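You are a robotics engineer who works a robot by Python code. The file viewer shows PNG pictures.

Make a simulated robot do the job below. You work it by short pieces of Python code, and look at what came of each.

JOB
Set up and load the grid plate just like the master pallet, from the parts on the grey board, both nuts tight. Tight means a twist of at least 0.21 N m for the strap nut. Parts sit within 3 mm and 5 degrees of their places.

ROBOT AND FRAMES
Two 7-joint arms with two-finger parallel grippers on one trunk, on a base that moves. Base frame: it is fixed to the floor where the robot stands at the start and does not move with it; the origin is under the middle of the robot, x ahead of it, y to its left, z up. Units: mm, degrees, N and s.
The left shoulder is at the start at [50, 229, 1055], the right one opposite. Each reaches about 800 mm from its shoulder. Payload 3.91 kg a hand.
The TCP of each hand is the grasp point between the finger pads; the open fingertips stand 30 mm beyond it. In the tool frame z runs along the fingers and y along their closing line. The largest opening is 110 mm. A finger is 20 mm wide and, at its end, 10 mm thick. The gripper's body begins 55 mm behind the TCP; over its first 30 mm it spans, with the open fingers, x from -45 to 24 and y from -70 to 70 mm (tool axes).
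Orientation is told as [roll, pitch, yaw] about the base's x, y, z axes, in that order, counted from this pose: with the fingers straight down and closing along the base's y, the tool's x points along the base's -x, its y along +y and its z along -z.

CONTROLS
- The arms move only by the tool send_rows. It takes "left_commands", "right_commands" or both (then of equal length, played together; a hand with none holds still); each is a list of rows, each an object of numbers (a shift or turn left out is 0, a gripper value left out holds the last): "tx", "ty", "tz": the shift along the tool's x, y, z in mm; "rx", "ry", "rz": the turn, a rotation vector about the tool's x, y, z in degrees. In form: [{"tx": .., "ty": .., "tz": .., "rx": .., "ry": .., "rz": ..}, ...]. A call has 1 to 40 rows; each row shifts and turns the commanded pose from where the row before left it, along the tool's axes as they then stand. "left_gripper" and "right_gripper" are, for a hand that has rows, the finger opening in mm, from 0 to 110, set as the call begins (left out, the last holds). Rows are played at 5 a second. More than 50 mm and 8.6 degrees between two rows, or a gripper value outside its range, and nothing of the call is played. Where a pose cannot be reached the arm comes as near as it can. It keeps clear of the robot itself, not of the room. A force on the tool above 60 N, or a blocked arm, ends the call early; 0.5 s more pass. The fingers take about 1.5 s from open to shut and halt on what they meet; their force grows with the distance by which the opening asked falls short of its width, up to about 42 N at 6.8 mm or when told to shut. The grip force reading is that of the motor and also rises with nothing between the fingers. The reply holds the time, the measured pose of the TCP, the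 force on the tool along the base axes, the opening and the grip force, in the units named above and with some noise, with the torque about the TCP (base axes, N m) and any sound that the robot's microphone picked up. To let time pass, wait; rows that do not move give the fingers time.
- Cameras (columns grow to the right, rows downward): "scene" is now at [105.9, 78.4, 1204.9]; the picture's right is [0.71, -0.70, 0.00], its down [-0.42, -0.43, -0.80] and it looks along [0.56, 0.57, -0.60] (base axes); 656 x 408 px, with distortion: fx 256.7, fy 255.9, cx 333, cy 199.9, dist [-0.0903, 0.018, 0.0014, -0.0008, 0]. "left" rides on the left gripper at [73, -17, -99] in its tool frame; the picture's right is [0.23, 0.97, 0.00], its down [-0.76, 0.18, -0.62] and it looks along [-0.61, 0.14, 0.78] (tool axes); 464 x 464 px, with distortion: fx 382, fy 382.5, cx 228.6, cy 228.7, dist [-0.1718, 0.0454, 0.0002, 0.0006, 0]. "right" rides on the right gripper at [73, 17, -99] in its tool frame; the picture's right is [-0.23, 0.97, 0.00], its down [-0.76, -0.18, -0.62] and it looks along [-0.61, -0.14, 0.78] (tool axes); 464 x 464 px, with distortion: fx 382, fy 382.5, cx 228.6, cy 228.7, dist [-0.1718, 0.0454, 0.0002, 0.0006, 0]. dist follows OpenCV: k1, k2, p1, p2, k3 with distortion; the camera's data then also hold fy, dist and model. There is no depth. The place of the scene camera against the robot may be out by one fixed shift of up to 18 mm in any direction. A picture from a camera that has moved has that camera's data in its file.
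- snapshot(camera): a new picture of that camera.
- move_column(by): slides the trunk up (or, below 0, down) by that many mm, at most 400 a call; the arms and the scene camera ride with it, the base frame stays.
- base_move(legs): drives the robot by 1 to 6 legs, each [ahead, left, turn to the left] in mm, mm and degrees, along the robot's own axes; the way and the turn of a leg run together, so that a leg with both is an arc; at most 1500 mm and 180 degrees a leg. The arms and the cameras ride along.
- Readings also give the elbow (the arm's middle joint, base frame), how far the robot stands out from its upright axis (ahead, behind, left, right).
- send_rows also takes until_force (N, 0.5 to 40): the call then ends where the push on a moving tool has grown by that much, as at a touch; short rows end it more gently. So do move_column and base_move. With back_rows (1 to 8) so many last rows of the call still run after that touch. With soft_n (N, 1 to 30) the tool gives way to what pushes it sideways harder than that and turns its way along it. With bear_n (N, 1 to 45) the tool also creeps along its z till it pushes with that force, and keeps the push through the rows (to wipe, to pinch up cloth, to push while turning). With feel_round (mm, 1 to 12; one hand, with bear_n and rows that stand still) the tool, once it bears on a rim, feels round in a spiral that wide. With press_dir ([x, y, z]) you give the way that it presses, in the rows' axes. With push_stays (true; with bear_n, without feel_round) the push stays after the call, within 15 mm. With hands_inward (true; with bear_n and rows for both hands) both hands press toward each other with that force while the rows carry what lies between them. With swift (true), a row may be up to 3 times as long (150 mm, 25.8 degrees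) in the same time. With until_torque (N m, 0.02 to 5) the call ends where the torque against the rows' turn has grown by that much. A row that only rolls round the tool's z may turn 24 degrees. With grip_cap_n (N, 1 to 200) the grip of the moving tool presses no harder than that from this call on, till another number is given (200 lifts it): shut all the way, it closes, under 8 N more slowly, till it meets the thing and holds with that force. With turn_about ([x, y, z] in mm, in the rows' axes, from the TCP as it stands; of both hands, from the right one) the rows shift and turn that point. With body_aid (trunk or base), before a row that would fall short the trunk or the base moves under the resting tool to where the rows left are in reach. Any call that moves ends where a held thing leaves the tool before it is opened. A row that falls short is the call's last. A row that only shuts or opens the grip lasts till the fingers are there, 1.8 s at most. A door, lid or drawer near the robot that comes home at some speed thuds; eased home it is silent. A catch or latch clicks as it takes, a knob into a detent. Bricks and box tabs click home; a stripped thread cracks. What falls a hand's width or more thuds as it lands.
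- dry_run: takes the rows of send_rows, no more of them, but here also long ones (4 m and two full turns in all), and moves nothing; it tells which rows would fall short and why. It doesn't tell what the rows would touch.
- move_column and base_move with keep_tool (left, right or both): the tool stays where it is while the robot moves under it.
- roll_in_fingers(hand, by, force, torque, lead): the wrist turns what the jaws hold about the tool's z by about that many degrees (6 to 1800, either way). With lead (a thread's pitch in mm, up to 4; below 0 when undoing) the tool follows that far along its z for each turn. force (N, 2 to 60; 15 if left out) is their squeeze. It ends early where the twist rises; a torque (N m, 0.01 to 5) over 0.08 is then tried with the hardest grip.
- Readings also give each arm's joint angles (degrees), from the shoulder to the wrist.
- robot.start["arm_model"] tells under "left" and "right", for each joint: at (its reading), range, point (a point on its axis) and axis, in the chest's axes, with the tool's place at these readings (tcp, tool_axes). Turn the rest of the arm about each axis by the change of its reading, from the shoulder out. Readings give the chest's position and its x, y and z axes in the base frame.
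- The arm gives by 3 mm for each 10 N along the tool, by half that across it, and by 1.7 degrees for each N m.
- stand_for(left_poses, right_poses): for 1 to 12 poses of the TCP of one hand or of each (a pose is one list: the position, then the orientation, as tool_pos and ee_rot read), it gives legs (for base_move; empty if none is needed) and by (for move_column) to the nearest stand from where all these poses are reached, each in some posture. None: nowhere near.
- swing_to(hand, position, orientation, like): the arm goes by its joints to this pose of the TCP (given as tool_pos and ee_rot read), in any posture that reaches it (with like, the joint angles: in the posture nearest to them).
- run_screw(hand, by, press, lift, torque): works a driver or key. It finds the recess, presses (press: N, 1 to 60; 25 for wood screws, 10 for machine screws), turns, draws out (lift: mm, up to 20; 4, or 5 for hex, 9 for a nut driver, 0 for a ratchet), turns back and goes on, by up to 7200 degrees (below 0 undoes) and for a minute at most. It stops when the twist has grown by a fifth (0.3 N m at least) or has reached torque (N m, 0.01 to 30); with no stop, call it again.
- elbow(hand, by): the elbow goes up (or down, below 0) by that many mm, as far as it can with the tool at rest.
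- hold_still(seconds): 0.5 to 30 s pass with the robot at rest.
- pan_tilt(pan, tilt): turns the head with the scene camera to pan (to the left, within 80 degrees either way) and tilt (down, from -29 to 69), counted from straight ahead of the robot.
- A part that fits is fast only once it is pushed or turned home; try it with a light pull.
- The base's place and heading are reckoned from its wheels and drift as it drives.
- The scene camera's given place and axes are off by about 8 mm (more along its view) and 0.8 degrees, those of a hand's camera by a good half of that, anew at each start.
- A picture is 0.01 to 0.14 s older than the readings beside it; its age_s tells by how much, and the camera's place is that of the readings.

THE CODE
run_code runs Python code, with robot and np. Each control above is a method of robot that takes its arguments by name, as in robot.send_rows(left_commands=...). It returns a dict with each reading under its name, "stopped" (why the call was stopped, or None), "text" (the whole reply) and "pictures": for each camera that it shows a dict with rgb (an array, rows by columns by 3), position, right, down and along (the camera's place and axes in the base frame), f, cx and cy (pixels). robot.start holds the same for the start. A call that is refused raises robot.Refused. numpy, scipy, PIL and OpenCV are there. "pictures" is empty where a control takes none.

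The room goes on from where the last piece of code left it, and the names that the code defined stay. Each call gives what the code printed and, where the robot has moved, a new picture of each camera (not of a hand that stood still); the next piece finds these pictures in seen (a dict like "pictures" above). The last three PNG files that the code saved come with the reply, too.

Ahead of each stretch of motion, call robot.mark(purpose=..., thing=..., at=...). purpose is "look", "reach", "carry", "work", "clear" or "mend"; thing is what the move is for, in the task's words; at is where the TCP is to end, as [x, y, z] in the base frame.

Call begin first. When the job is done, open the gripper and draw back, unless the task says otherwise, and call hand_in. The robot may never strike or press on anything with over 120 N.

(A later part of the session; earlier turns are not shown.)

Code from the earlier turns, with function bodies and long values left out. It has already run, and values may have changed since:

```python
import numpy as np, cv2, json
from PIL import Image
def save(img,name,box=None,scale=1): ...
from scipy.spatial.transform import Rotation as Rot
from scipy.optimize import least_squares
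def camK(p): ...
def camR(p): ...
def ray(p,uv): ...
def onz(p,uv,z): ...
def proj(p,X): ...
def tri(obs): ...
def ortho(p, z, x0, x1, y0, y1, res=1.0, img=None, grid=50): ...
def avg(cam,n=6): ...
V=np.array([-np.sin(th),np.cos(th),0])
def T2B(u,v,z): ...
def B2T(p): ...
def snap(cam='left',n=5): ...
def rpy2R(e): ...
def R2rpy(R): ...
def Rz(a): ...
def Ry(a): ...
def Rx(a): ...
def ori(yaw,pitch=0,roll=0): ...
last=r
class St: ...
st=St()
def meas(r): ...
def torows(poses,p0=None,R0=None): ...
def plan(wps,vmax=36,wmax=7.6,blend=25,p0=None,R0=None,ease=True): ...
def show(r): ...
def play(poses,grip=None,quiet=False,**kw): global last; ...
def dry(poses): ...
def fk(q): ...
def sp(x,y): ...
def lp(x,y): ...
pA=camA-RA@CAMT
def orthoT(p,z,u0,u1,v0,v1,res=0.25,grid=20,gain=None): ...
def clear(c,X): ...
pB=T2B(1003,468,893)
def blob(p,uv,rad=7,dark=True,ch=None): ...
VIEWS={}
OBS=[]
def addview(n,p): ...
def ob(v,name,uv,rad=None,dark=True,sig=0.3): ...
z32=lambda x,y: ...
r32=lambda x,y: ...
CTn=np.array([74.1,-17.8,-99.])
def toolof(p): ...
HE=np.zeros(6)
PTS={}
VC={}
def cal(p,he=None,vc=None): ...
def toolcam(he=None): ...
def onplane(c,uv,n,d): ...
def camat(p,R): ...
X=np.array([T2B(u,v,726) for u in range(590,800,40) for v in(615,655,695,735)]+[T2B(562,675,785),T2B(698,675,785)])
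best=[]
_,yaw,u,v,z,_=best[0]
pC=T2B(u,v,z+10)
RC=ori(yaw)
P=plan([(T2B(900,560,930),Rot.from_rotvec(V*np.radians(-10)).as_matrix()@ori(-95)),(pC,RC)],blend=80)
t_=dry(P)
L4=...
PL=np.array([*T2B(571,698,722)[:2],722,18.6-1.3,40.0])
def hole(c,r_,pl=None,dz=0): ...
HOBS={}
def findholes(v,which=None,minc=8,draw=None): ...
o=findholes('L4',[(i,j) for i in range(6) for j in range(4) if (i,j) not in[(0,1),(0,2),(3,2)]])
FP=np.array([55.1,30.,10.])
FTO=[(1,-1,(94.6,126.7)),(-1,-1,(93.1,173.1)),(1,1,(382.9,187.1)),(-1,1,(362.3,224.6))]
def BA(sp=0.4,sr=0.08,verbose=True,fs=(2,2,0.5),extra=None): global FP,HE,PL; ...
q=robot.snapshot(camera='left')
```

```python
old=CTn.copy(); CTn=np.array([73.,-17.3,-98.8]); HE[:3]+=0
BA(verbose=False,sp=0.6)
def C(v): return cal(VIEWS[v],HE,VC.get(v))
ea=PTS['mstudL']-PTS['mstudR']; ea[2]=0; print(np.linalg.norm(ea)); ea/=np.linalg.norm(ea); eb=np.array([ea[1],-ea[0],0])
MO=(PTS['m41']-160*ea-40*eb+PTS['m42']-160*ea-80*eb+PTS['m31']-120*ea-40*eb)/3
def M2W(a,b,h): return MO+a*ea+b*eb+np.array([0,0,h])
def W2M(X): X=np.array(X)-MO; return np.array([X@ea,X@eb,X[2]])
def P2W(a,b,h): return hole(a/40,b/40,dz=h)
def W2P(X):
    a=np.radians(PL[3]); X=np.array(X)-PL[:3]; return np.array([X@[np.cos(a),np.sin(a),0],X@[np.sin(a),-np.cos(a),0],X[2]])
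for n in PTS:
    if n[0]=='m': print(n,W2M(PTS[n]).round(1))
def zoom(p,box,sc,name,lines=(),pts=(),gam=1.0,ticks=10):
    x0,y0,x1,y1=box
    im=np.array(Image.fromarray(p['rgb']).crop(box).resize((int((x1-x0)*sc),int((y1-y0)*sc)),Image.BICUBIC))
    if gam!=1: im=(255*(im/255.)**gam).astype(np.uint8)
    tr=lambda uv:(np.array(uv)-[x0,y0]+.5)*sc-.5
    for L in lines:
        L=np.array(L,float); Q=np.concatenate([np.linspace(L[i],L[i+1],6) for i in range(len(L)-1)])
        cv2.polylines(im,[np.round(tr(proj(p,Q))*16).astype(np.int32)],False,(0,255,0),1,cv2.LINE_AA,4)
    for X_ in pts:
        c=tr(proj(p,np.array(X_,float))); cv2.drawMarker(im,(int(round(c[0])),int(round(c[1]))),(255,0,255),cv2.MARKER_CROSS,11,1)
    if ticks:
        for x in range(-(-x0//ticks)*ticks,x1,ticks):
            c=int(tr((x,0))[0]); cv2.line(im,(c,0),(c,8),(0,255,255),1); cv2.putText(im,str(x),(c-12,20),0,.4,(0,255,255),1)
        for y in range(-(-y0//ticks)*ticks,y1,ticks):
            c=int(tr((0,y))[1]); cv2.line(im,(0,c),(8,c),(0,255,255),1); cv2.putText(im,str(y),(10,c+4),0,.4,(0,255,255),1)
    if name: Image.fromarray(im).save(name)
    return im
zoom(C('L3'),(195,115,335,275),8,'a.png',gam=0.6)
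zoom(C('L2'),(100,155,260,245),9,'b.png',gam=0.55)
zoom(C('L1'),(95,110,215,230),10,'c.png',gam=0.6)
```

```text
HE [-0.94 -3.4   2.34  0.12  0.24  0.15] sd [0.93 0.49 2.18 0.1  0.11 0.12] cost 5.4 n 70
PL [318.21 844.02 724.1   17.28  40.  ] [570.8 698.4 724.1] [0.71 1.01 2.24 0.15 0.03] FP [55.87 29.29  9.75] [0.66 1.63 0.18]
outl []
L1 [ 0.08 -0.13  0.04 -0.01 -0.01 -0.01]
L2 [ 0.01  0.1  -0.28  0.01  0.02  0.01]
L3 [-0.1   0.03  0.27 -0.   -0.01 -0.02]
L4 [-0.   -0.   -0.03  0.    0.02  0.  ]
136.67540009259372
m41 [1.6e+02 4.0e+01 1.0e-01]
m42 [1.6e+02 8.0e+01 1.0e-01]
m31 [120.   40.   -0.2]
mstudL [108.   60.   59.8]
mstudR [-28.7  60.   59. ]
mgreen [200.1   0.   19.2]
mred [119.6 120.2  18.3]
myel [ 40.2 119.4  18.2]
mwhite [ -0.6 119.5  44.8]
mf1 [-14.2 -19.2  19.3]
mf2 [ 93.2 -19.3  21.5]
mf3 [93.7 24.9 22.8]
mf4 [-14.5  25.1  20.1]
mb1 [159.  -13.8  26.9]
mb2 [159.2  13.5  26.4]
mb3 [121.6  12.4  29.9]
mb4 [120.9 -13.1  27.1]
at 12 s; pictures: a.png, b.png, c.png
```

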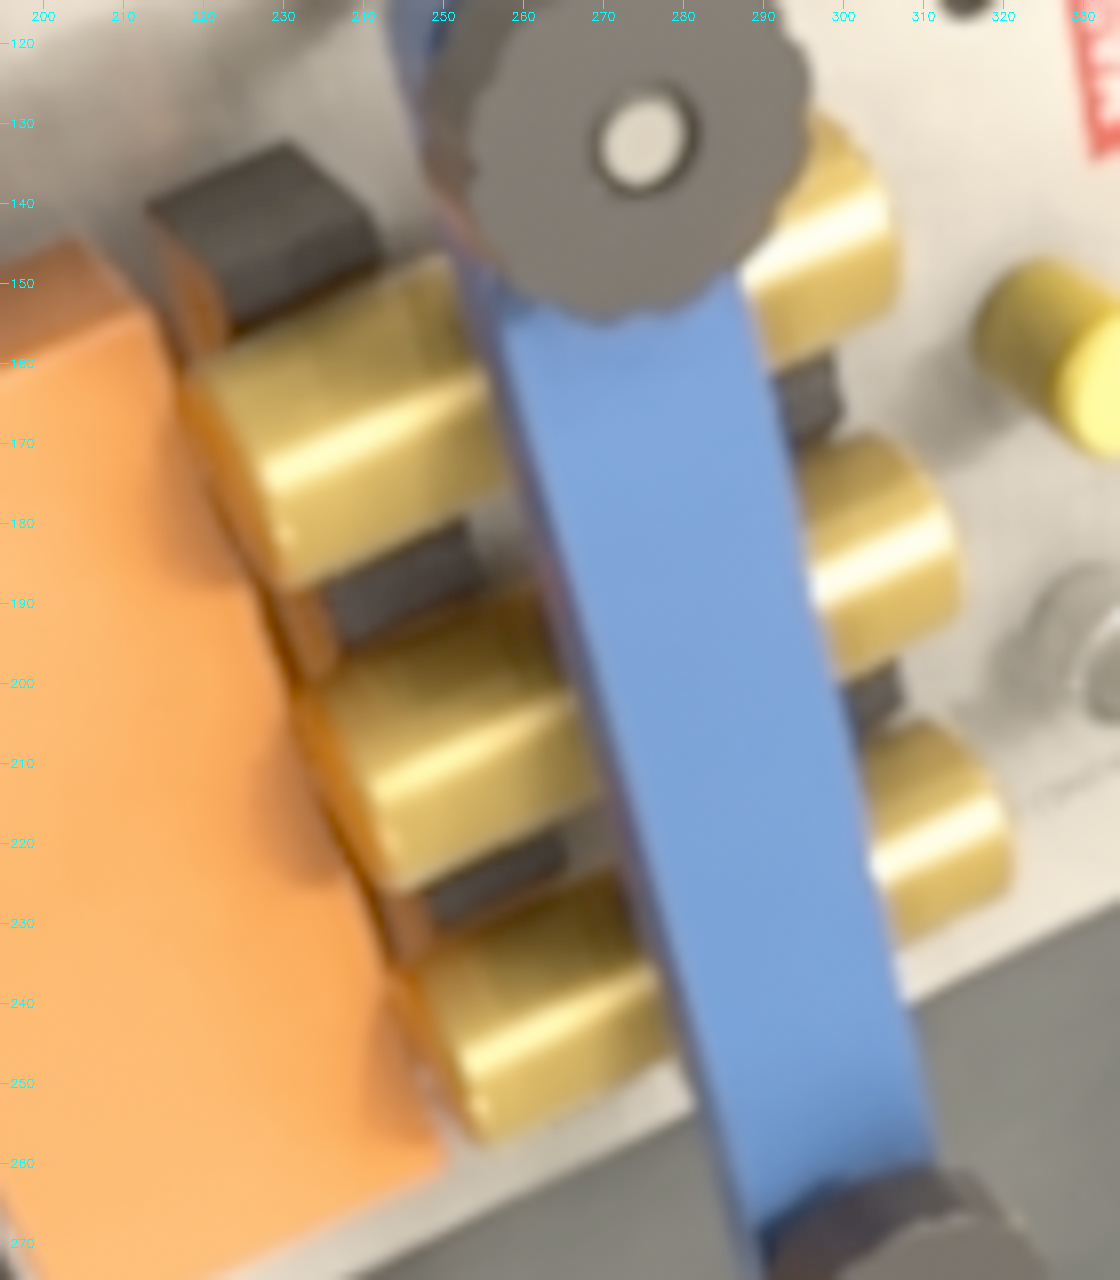

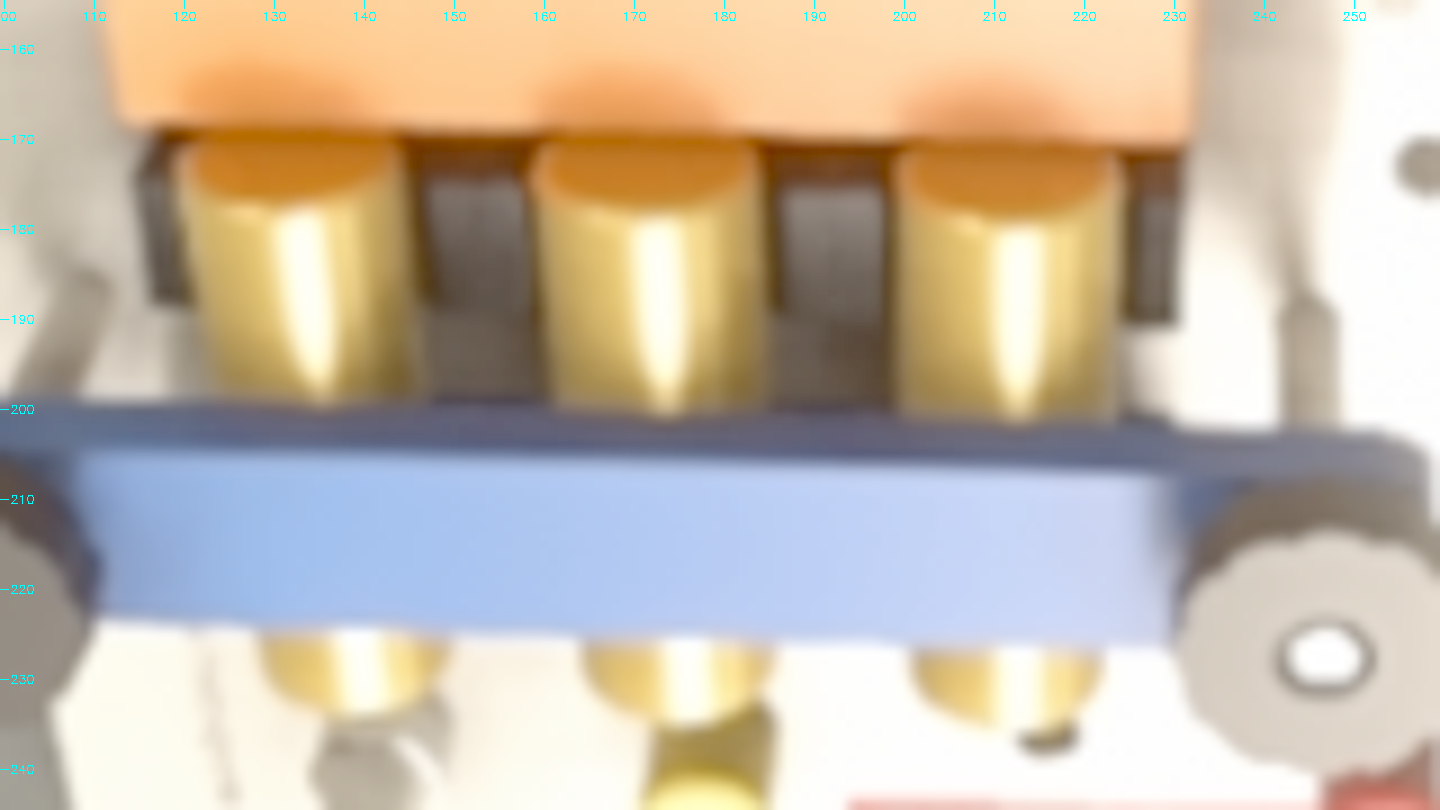

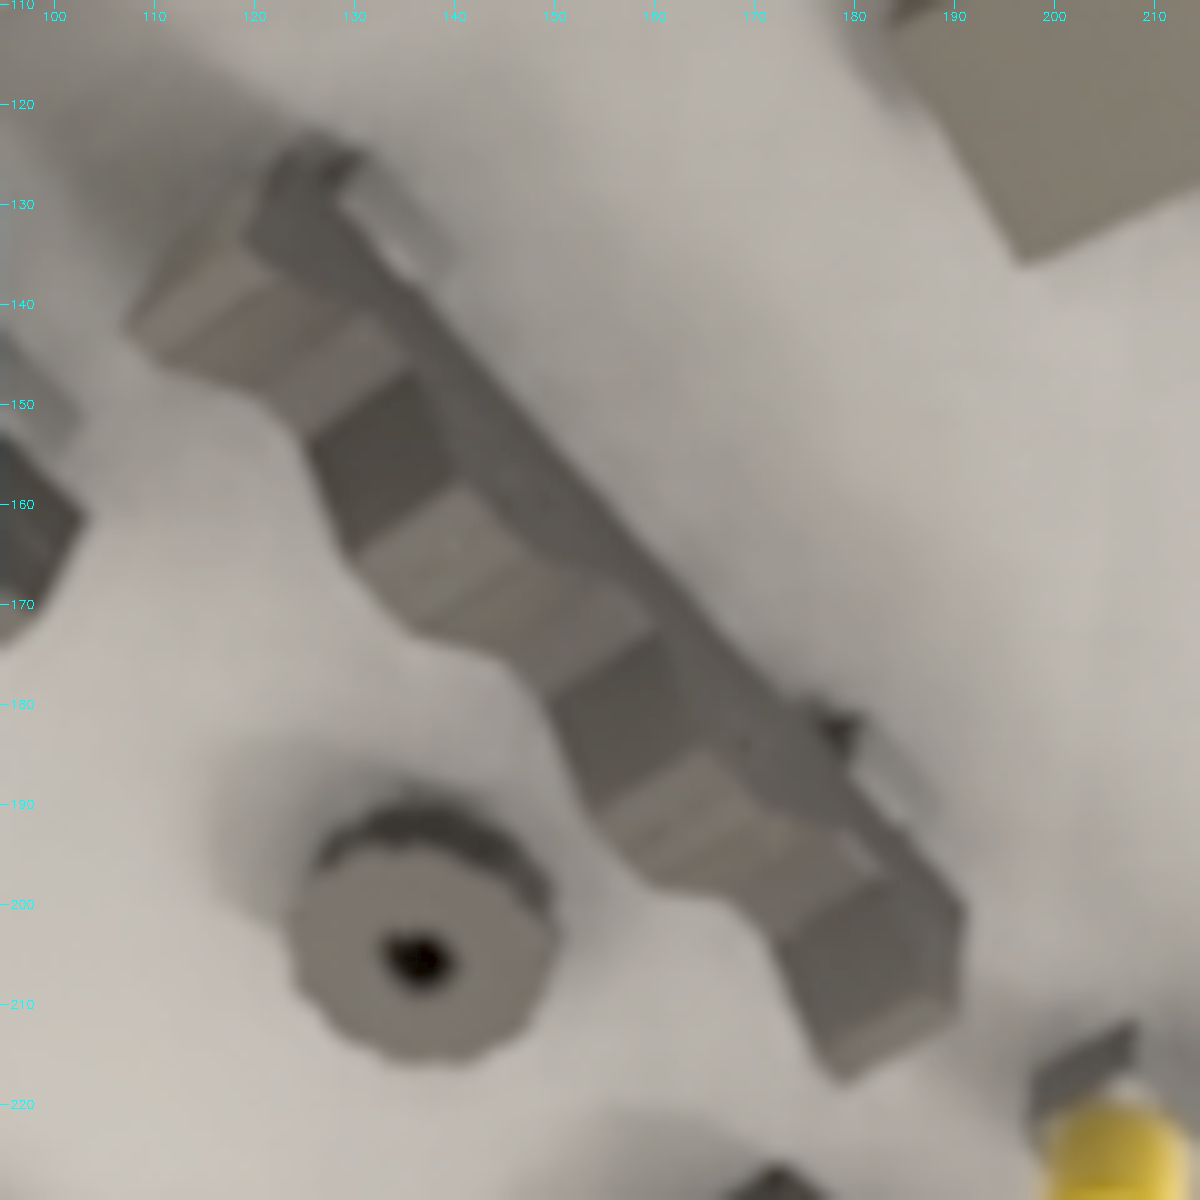

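```python
np.set_printoptions(suppress=True,precision=2,linewidth=160)
def mh(v,uv,h): return W2M(onz(C(v),uv,MO[2]+h))
def mb(v,uv,b): return W2M(onplane(C(v),uv,eb,(MO@eb)+b))
def ma(v,uv,a): return W2M(onplane(C(v),uv,ea,(MO@ea)+a))
print('rail bottom',mh('L3',(212.7,140.5),0),mh('L3',(230.5,132),0), 'fence bottom',mh('L3',(204.3,144.3),0))
print('rail top far corner L2',mb('L2',(230.5,190.5),48),mb('L2',(116.5,188.3),48),'near',mb('L2',(192,174.7),32))
print('land L3',mb('L3',(254.3,187),48),mb('L3',(236.5,195),32),mb('L3',(252.5,179.7),48), mb('L3',(300,166),88),mb('L3',(307.5,203),88))
print('fence L3',ma('L3',(213,153.5),94), ma('L3',z32(497,578),94))
for h in(36,38,40):
    print(h,'rod top front/back L2',mh('L2',(172,178),h),mh('L2',(176,235),h),mh('L2',(212,179),h),mh('L2',(131,177.3),h),'L3',mh('L3',(243,220),h),mh('L3',(314.7,185),h))
def circ(cn,e1,e2,r_,n=24): return [cn+r_*(np.cos(t)*e1+np.sin(t)*e2) for t in np.linspace(0,2*np.pi,n)]
ez=np.array([0,0,1.])
def box(f,a0,a1,b0,b1,h0,h1):
    L=[[f(a0,b0,h),f(a1,b0,h),f(a1,b1,h),f(a0,b1,h),f(a0,b0,h)] for h in(h0,h1)]
    return L+[[f(a,b,h0),f(a,b,h1)] for a in(a0,a1) for b in(b0,b1)]
def mm(hr=27,rr=11,b0=25,b1=95,hrail=22):
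    L=box(M2W,-14,94,-19,25,0,22)+box(M2W,-14,94,32,48,0,hrail)+box(M2W,-14,94,72,88,0,hrail)
    for a in(5,40,75):
        for b in(b0,b1): L.append(circ(M2W(a,b,hr),ea,ez,rr))
    return L
zoom(C('L3'),(145,115,335,295),7,'a.png',lines=mm(),gam=0.6)
zoom(C('L2'),(100,105,260,245),9,'b.png',lines=mm(),gam=0.55)
```

```text
rail bottom [92.87 32.24  0.  ] [93.37 47.31  0.  ] fence bottom [92.82 25.25  0.  ]
rail top far corner L2 [93.37 48.   19.83] [-14.67  48.    19.49] near [57.83 32.   19.58]
land L3 [50.43 48.   17.08] [52.49 32.   19.92] [58.05 48.   18.45] [52.03 88.   19.72] [14.42 88.   18.85]
fence L3 [94.   25.32 23.09] [ 94.   -19.06  23.6 ]
36 rod top front/back L2 [41.93 26.09 36.  ] [41.64 89.86 36.  ] [76.76 26.35 36.  ] [ 5.72 25.95 36.  ] L3 [40.19 27.43 36.  ] [41.01 89.86 36.  ]
38 rod top front/back L2 [42.26 24.9  38.  ] [41.97 88.23 38.  ] [76.84 25.16 38.  ] [ 6.3  24.76 38.  ] L3 [41.68 27.07 38.  ] [42.49 88.95 38.  ]
40 rod top front/back L2 [42.58 23.71 40.  ] [42.3  86.59 40.  ] [76.92 23.96 40.  ] [ 6.88 23.57 40.  ] L3 [43.16 26.71 40.  ] [43.97 88.05 40.  ]
at 12 s; pictures: a.png, b.png
```

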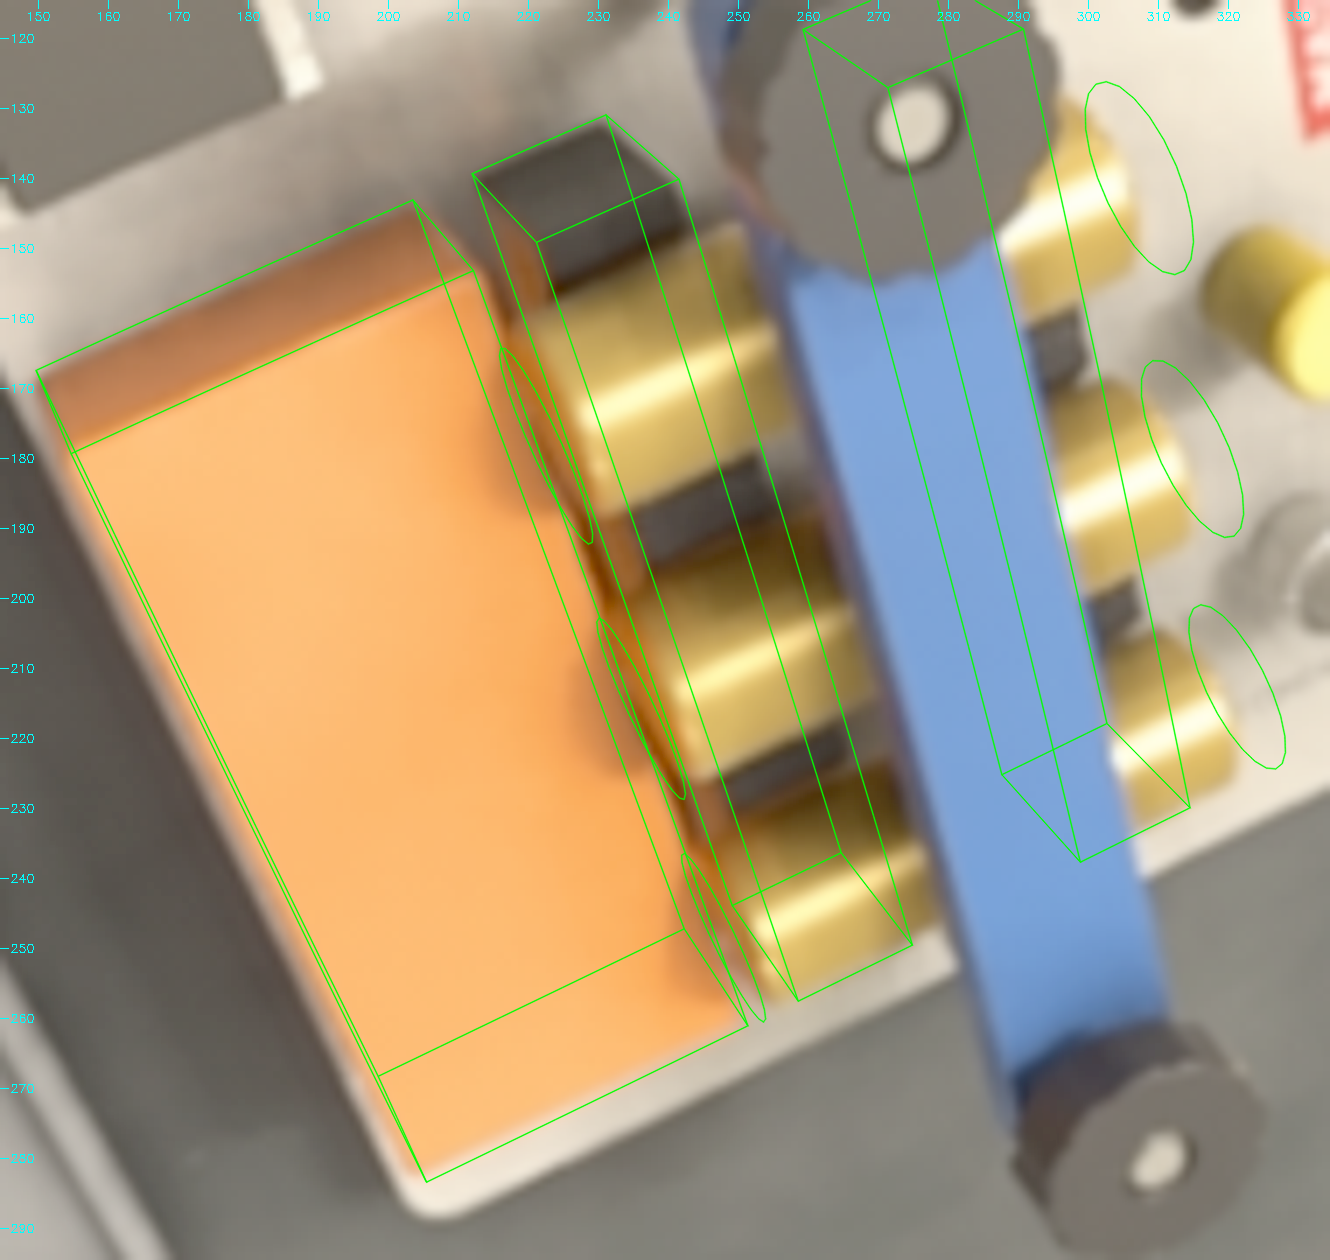

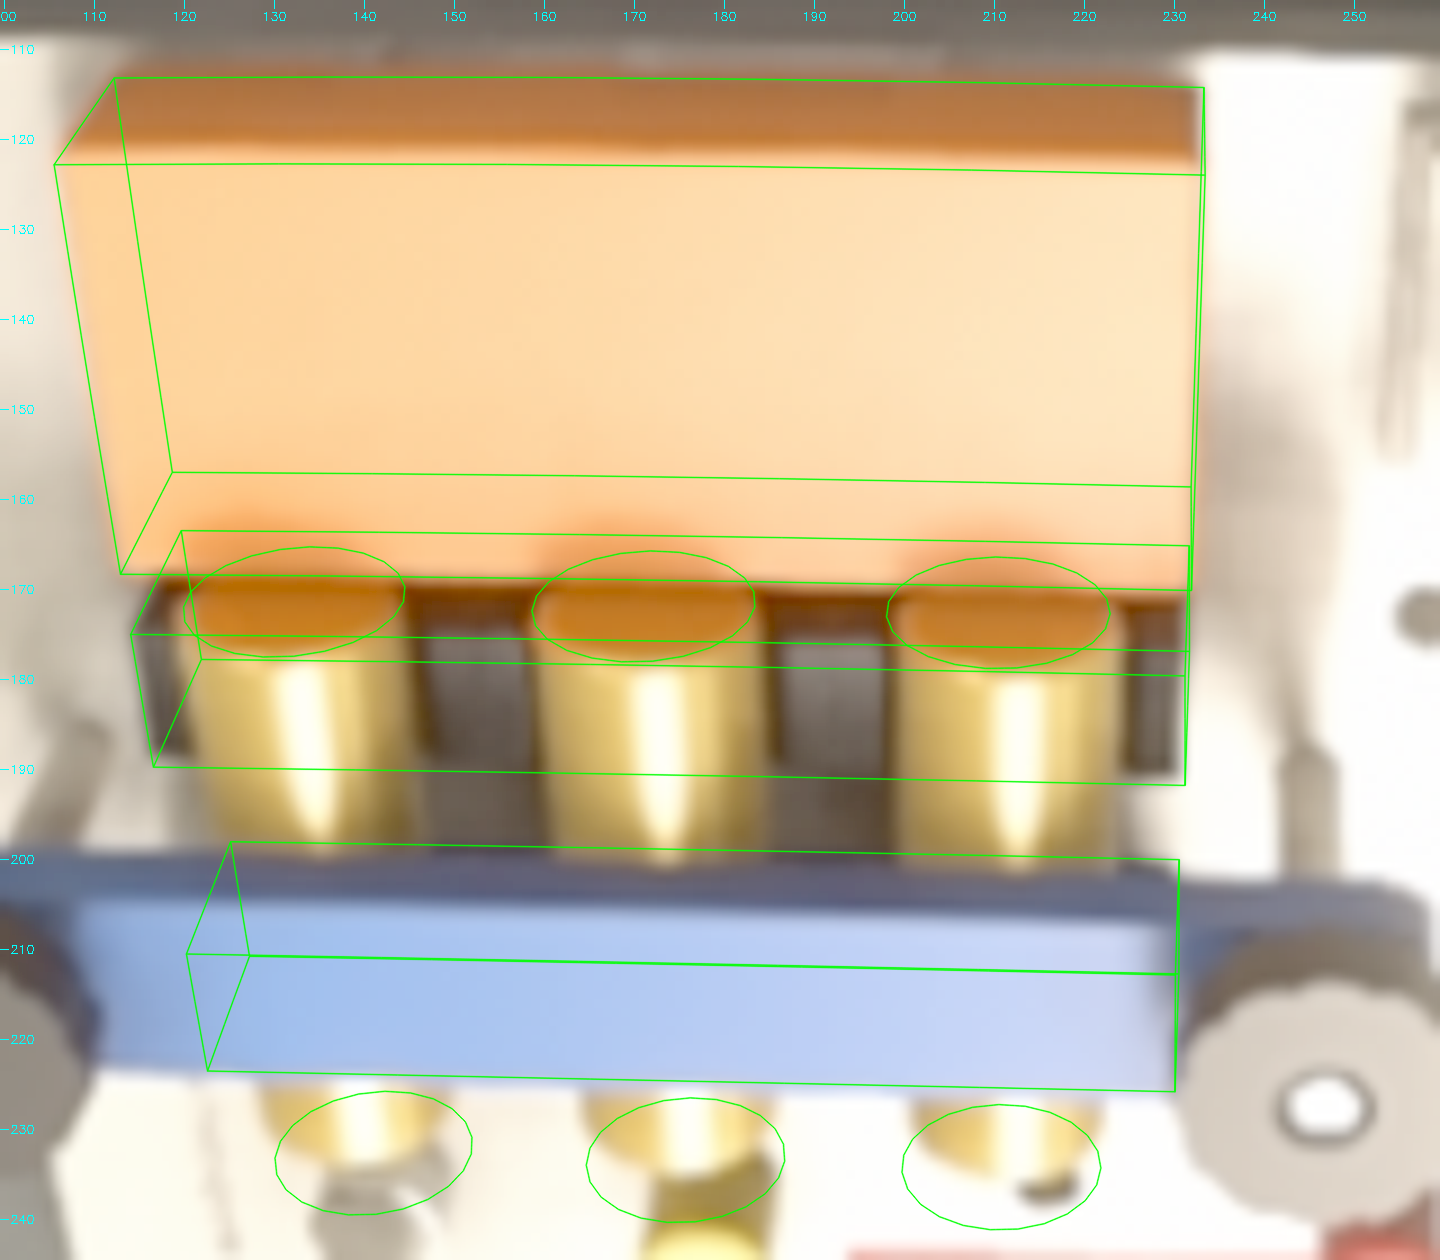

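```python
save(orthoT(C('L1'),750,600,960,60,440,0.33),'a.png')
for v in ('L2','L3'):
    t,R=toolof(VIEWS[v]); print(v,t-(pA if v=='L2' else pB))
c=C('L1')
for z in(746,750,754): print(z,[B2T(onz(c,uv,z)) for uv in[(107,142),(119,133),(179,218),(190.5,211)]])
print([B2T(onz(c,z32(*uv),718)) for uv in [(808,474),(711,283),(587,350),(554,724)]])
```

```text
L2 [-0.96 -3.44 -0.97]
L3 [-0.62  0.36 -1.2 ]
746 [array([674.16, 183.33, 746.  ]), array([674.27, 199.22, 746.  ]), array([783.55, 183.74, 746.  ]), array([783.3 , 199.62, 746.  ])]
750 [array([673.42, 185.56, 750.  ]), array([673.53, 201.26, 750.  ]), array([781.47, 185.97, 750.  ]), array([781.22, 201.65, 750.  ])]
754 [array([672.67, 187.78, 754.  ]), array([672.78, 203.29, 754.  ]), array([779.4 , 188.19, 754.  ]), array([779.14, 203.68, 754.  ])]
[array([770.58, 286.34, 718.  ]), array([702.16, 296.37, 718.  ]), array([697.67, 253.78, 718.  ]), array([802.99, 154.71, 718.  ])]
at 12 s; pictures: a.png
```

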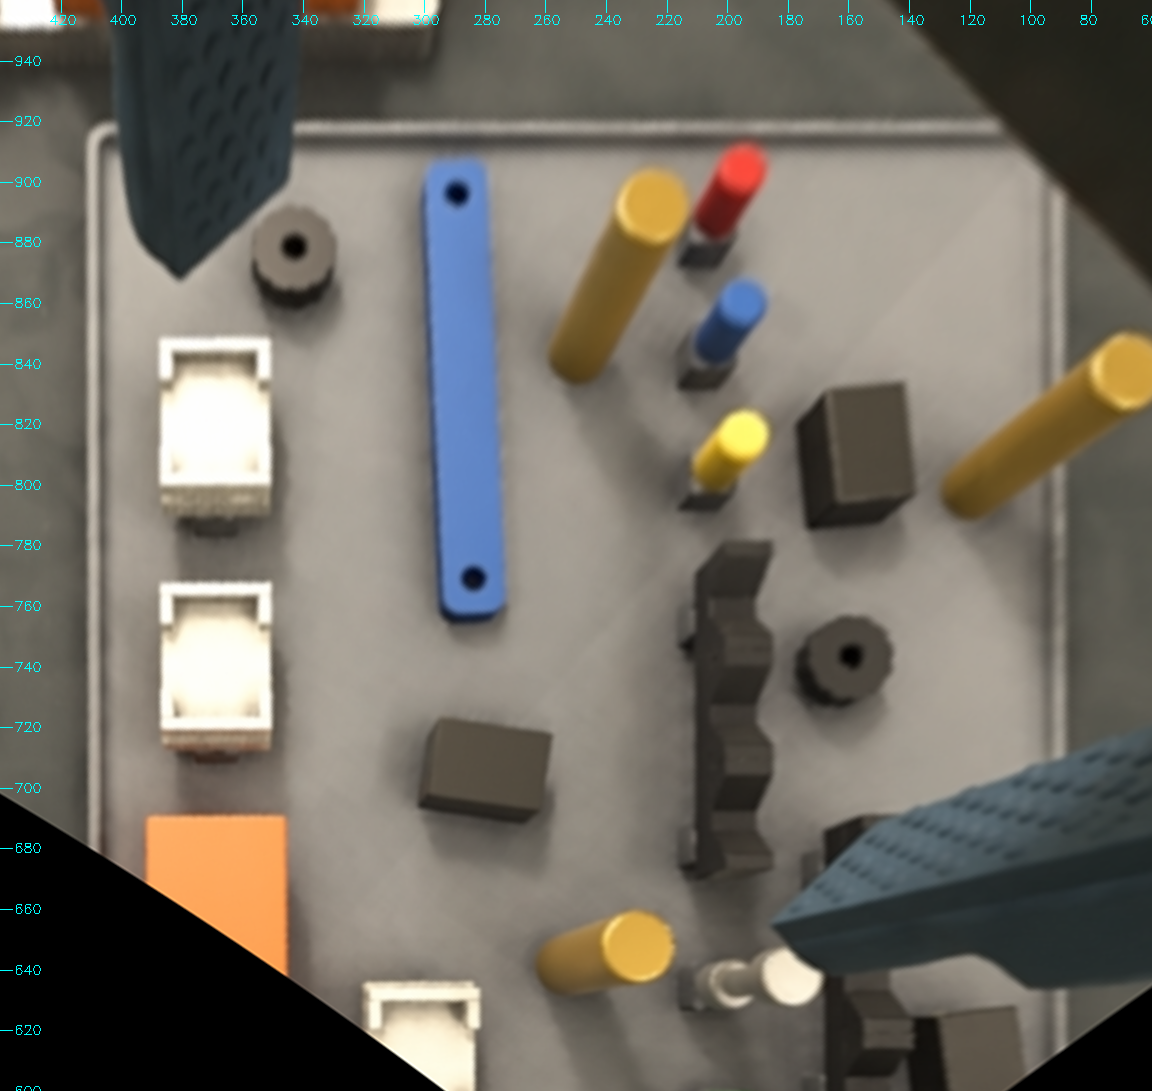

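```python
NV=[4]
def look(name=None,n=5):
    NV[0]+=1; nm=name or 'L%d'%NV[0]
    p=snap('left',n); p['cmd']=(st.p.copy(),st.R.copy()); p['open']=last['left_opening']; p['reply']=meas(last); addview(nm,p)
    t,R=toolof(p); print(nm,'tool',t.round(1),B2T(t).round(1),'minus cmd',(t-st.p).round(1),Rot.from_matrix(R@st.R.T).as_rotvec(degrees=True).round(2))
    return nm
def fl(x): return [float(round(v,1)) for v in x]
def go(wps,grip=None,mark=None,check=True,blend=25,vmax=36,wmax=7.6,**kw):
    P=plan(wps,blend=blend,vmax=vmax,wmax=wmax)
    if check:
        t_=dry(P)
        if not t_.startswith('every'): raise Exception('dry run: '+t_)
    if mark: robot.mark(purpose=mark[0],thing=mark[1],at=fl(mark[2] if len(mark)>2 else wps[-1][0]))
    return play(P,grip=grip,**kw)
YB=18.6
r=go([(T2B(612,165,850),ori(YB))],mark=('reach','V-rail',T2B(640,150,765)))
v=look()
save(VIEWS[v]['rgb'],'a.png',(0,0,464,345),3.2)
save(orthoT(C(v),750,540,900,20,340,0.3),'b.png')
```

```text
t 15.9 pos [525.6, 350.3, 848.1] rot [0.2, -0.1, 18.7] F [0.3, -0.8, 0.1] T [-0.04, 0.0, 0.0] open 110.2 gf 0.0 q [-51.6, 124.2, 40.4, 120.2, 100.7, -66.5, 100.5] elb [470.3, 621.6, 1156.1] stop None
   >> ["left joints allow a turn about the tool's z of: [270.0, -80.0]"]
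   cmd-meas [1.8 1.3 1.9] [-0.22  0.03 -0.1 ]
L5 tool [525.  351.7 850.1] [609.8 165.9 850.1] minus cmd [-2.4  0.2  0.1] [0.43 0.01 0.21]
at 16 s; pictures: scene, left, a.png, b.png
```

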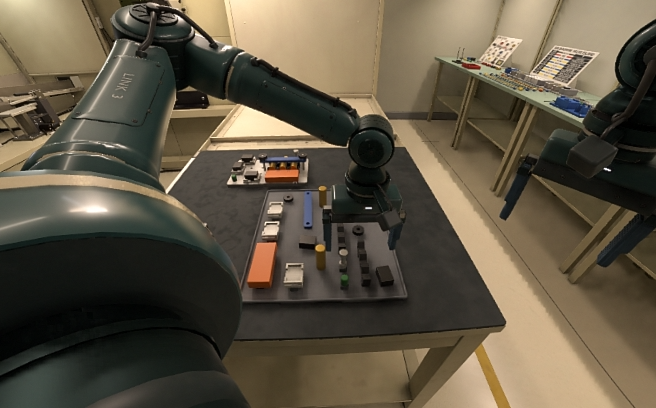

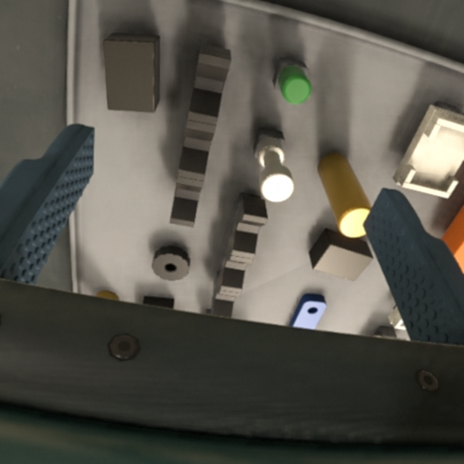

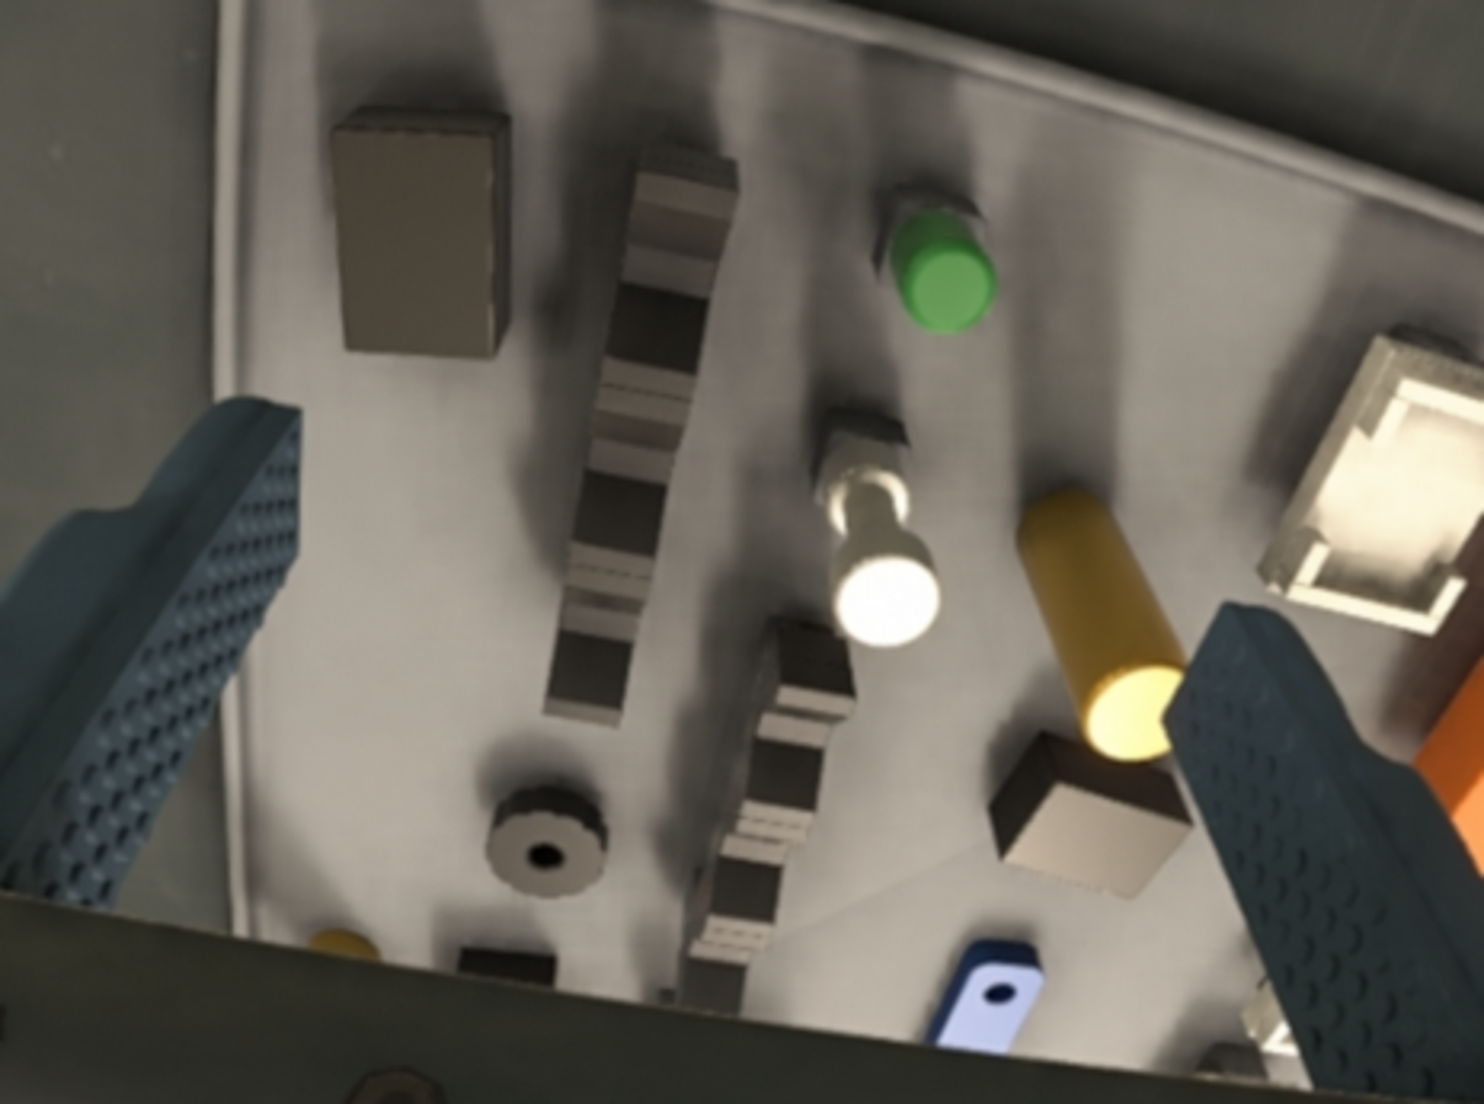

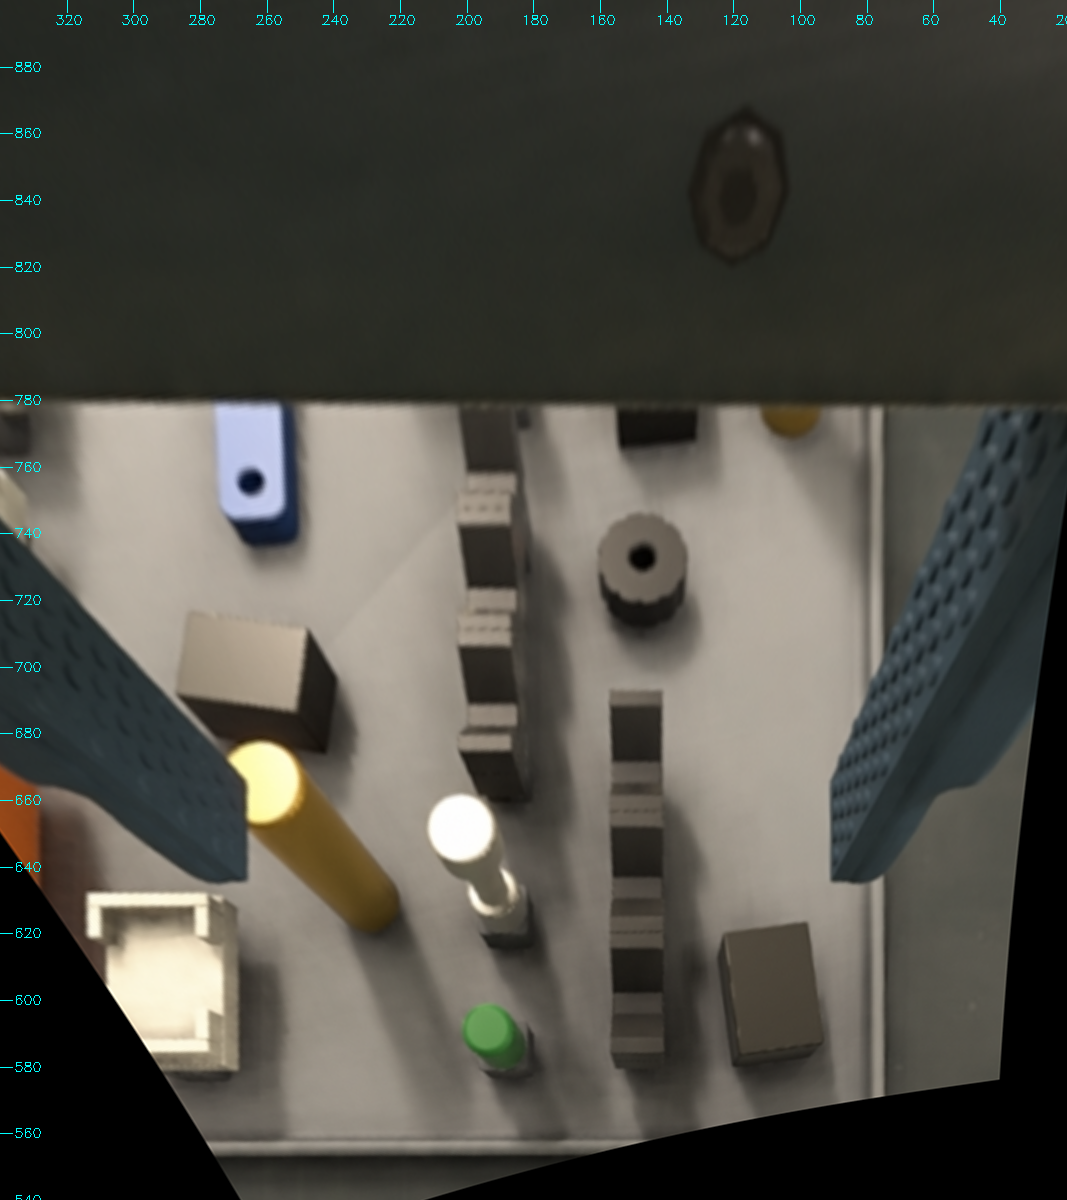

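```python
print(ob('L5','nutR',z32(546,855),7),ob('L1','nutR',z32(437,658),6),ob('L5','strap1',z32(999,993),6),ob('L1','strap1',z32(804,522),6))
for v,n,a in[('L5','green',z32(947,289)),('L1','green',z32(160,216)),('L5','white',z32(887,601)),('L1','white',z32(244,374)),('L5','rod1',z32(1138,713)),('L1','rod1',z32(394,298)),
  ('L5','bk1a',z32(1003,858)),('L1','bk1a',z32(633,436)),('L5','bk1b',z32(1130,897)),('L1','bk1b',z32(748,381)),('L5','bk1c',z32(1189,826)),('L1','bk1c',z32(713,311)),('L5','bk1d',z32(1058,784)),('L1','bk1d',z32(590,365)),
  ('L5','n1a',z32(1286,598)),('L1','n1a',z32(512,141)),('L5','n1b',z32(1434,633)),('L1','n1b',z32(632,55)),('L5','rAa',z32(777,686)),('L1','rAa',(107,142)),('L5','rAb',z32(853,699)),('L1','rAb',(119,133))]:
    ob(v,n,a,sig=0.8)
BA(sp=0.6,sr=0.12)
zoom(C('L5'),(155,35,255,240),6,'a.png',gam=0.6)
```

```text
[170.03 267.23] [136.43 205.63] [312.17 310.06] [250.81 162.96]
HE [-1.01 -3.25  2.55  0.16  0.22  0.15] sd [0.99 0.52 2.2  0.12 0.13 0.11] cost 11.0 n 83
PL [318.19 843.89 723.9   17.28  40.  ] [570.7 698.3 723.9] [0.74 1.06 2.27 0.17 0.03] FP [55.77 29.28  9.73] [0.68 1.65 0.18]
outl []
L1 [ 0.15 -0.19  0.15 -0.03  0.01  0.04]
L2 [ 0.02  0.06 -0.3   0.01  0.05  0.02]
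L3 [-0.1   0.06  0.29 -0.01 -0.03 -0.03]
L4 [-0.   -0.   -0.03  0.01  0.01 -0.  ]
L5 [-0.07  0.06 -0.11 -0.   -0.04 -0.06]
m41 [1039.4  492.9  724. ]
m42 [1079.4  493.5  724. ]
m31 [1040.   452.9  723.7]
mstudL [1060.2  441.2  783.8]
mstudR [1062.4  304.6  783. ]
mgreen [998.8 532.3 743.1]
mred [1120.2  453.8  742.3]
myel [1120.6  374.4  742.2]
mwhite [1121.5  333.8  768.8]
mf1 [983.1 317.8 743.3]
mf2 [981.2 425.1 745.5]
mf3 [1025.4  426.4  746.8]
mf4 [1027.3  318.3  744.1]
mb1 [985.6 491.  750.8]
mb2 [1012.9  491.6  750.2]
mb3 [1012.4  454.   753.9]
mb4 [987.  452.9 751.1]
strap2 [917.  283.5 726. ]
nutL [895.  341.3 729.8]
nutR [750.9 147.5 731.8]
strap1 [779.8 278.  728. ]
green [591.8 193.5 749.6]
white [636.2 194.1 775.9]
rod1 [644.9 242.4 780.8]
bk1a [721.9 254.4 737.3]
bk1b [727.8 291.6 736.8]
bk1c [703.8 295.8 736. ]
bk1d [696.6 257.9 738. ]
n1a [634.8 281.2 745. ]
n1b [635.4 318.9 743.6]
rAa [673.7 185.8 752.1]
rAb [673.8 201.4 751.7]
at 16 s; pictures: a.png
```

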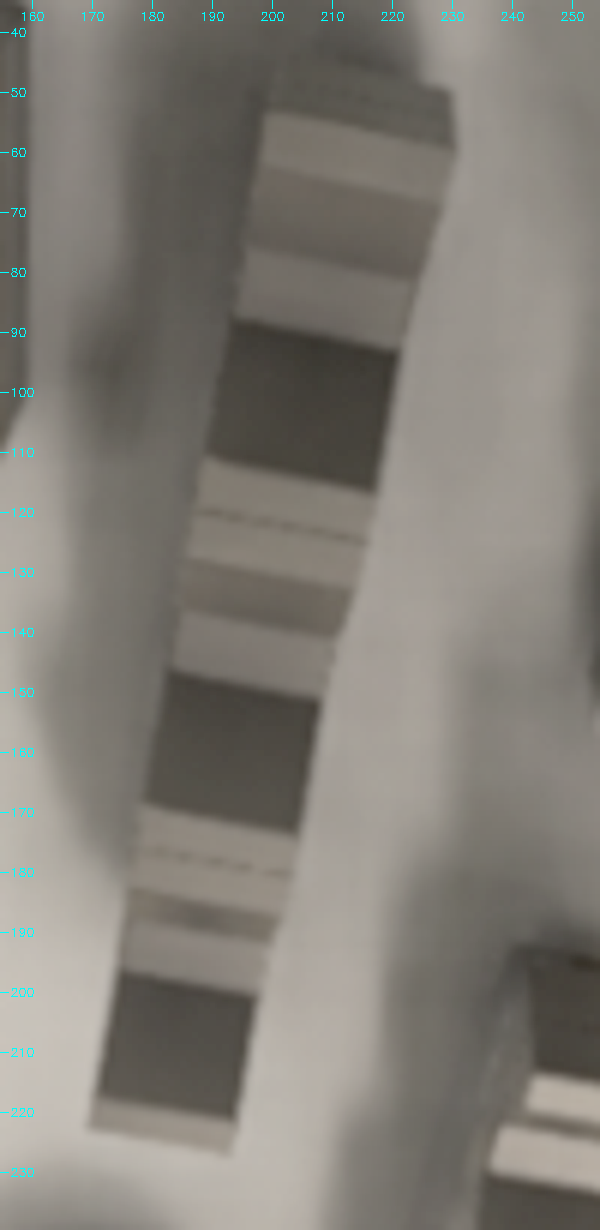

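```python
tc=toolcam()
for uv in[(443,240.6),(426,233),(404,196),(463,275)]: print(onplane(tc,uv,[1,0,0],8).round(1))
for uv in[(25,159),(45,156),(70,125),(0,184)]: print(onplane(tc,uv,[1,0,0],8).round(1))
c=C('L5')
Q=np.array([B2T(onz(c,uv,751.5)) for uv in[(198.5,53.2),(230.8,59.8),(193.5,227.5),(169,223)]]); print(Q,Q.mean(0))
ax=(Q[2]+Q[3]-Q[0]-Q[1])/2; print(np.linalg.norm(ax),np.degrees(np.arctan2(ax[1],ax[0])))
print([B2T(onz(c,uv,751.5)) for uv in[(202,122),(190.5,178.5)]])
def err(v):
    t,R=toolof(VIEWS[v]); vc=VC.get(v,np.zeros(6)); t=t+vc[:3]; R=Rot.from_rotvec(np.radians(vc[3:])).as_matrix()@R
    p,Rc=VIEWS[v]['cmd']; return t-p, R@Rc.T
print(err('L5'))
```

```text
[ 8.  72.1  2.5]
[ 8.  65.9  5.1]
[ 8.  66.5 29.1]
[  8.   71.3 -14.9]
[  8. -70.   3.]
[  8.  -65.    6.8]
[  8.  -65.3  30.7]
[  8.  -70.8 -11.6]
[[584.37 140.83 751.5 ]
 [584.07 157.01 751.5 ]
 [692.06 157.51 751.5 ]
 [691.95 141.42 751.5 ]] [638.11 149.19 751.5 ]
107.78501929872031 0.2895757895220175
[array([619.74, 149.47, 751.5 ]), array([656.09, 149.46, 751.5 ])]
(array([-2.47,  0.23, -0.03]), array([[ 1.  , -0.  , -0.  ],
       [ 0.  ,  1.  , -0.01],
       [ 0.  ,  0.01,  1.  ]]))
at 16 s; pictures: none, as the robot has not moved
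```

```python
def errm(v):
    e,E=err(v); p,Rc=VIEWS[v]['cmd']; rp,rR=VIEWS[v]['reply']
    w=0.7*Rot.from_matrix(E).as_rotvec()+0.3*Rot.from_matrix(rR@Rc.T).as_rotvec()
    return e,Rot.from_rotvec(w).as_matrix()
def comp(v,p,R):
    e,E=errm(v); return np.array(p)-e, E.T@R
g=T2B(638.1,149.2,765)
pg,Rg=comp('L5',g,ori(18.9))
r=go([(pg+[0,0,55],Rg),(pg,Rg)],grip=28,vmax=13,blend=15,mark=('reach','V-rail',g))
v=look()
def boxw(cn,yaw,L,W,z0,z1):
    a=np.radians(yaw); e1=np.array([np.cos(a),np.sin(a),0]); e2=np.array([-np.sin(a),np.cos(a),0]); cn=np.array([cn[0],cn[1],0])
    return box(lambda x,y,h:cn+x*e1+y*e2+h*ez,-L/2,L/2,-W/2,W/2,z0,z1)
zoom(C(v),(100,0,400,340),4,'a.png',lines=boxw(g,18.9,108,16,731.5,751.5),gam=0.6,ticks=20)
```

```text
t 18.1 pos [558.4, 344.4, 764.0] rot [-0.4, 0.1, 18.7] F [-0.1, -0.2, 0.2] T [-0.02, -0.02, 0.01] open 28.7 gf 0.0 q [-61.6, 133.8, 31.9, 109.8, 98.9, -49.5, 97.8] elb [496.2, 565.6, 1144.6] stop None
   >> ["left joints allow a turn about the tool's z of: [270.0, -80.0]"]
   cmd-meas [1.3 0.3 1. ] [0.05 0.06 0.06]
L6 tool [558.4 343.  765.5] [638.7 147.  765.5] minus cmd [-1.2 -1.7  0.4] [0.13 0.04 0.15]
at 18 s; pictures: scene, left, a.png
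```

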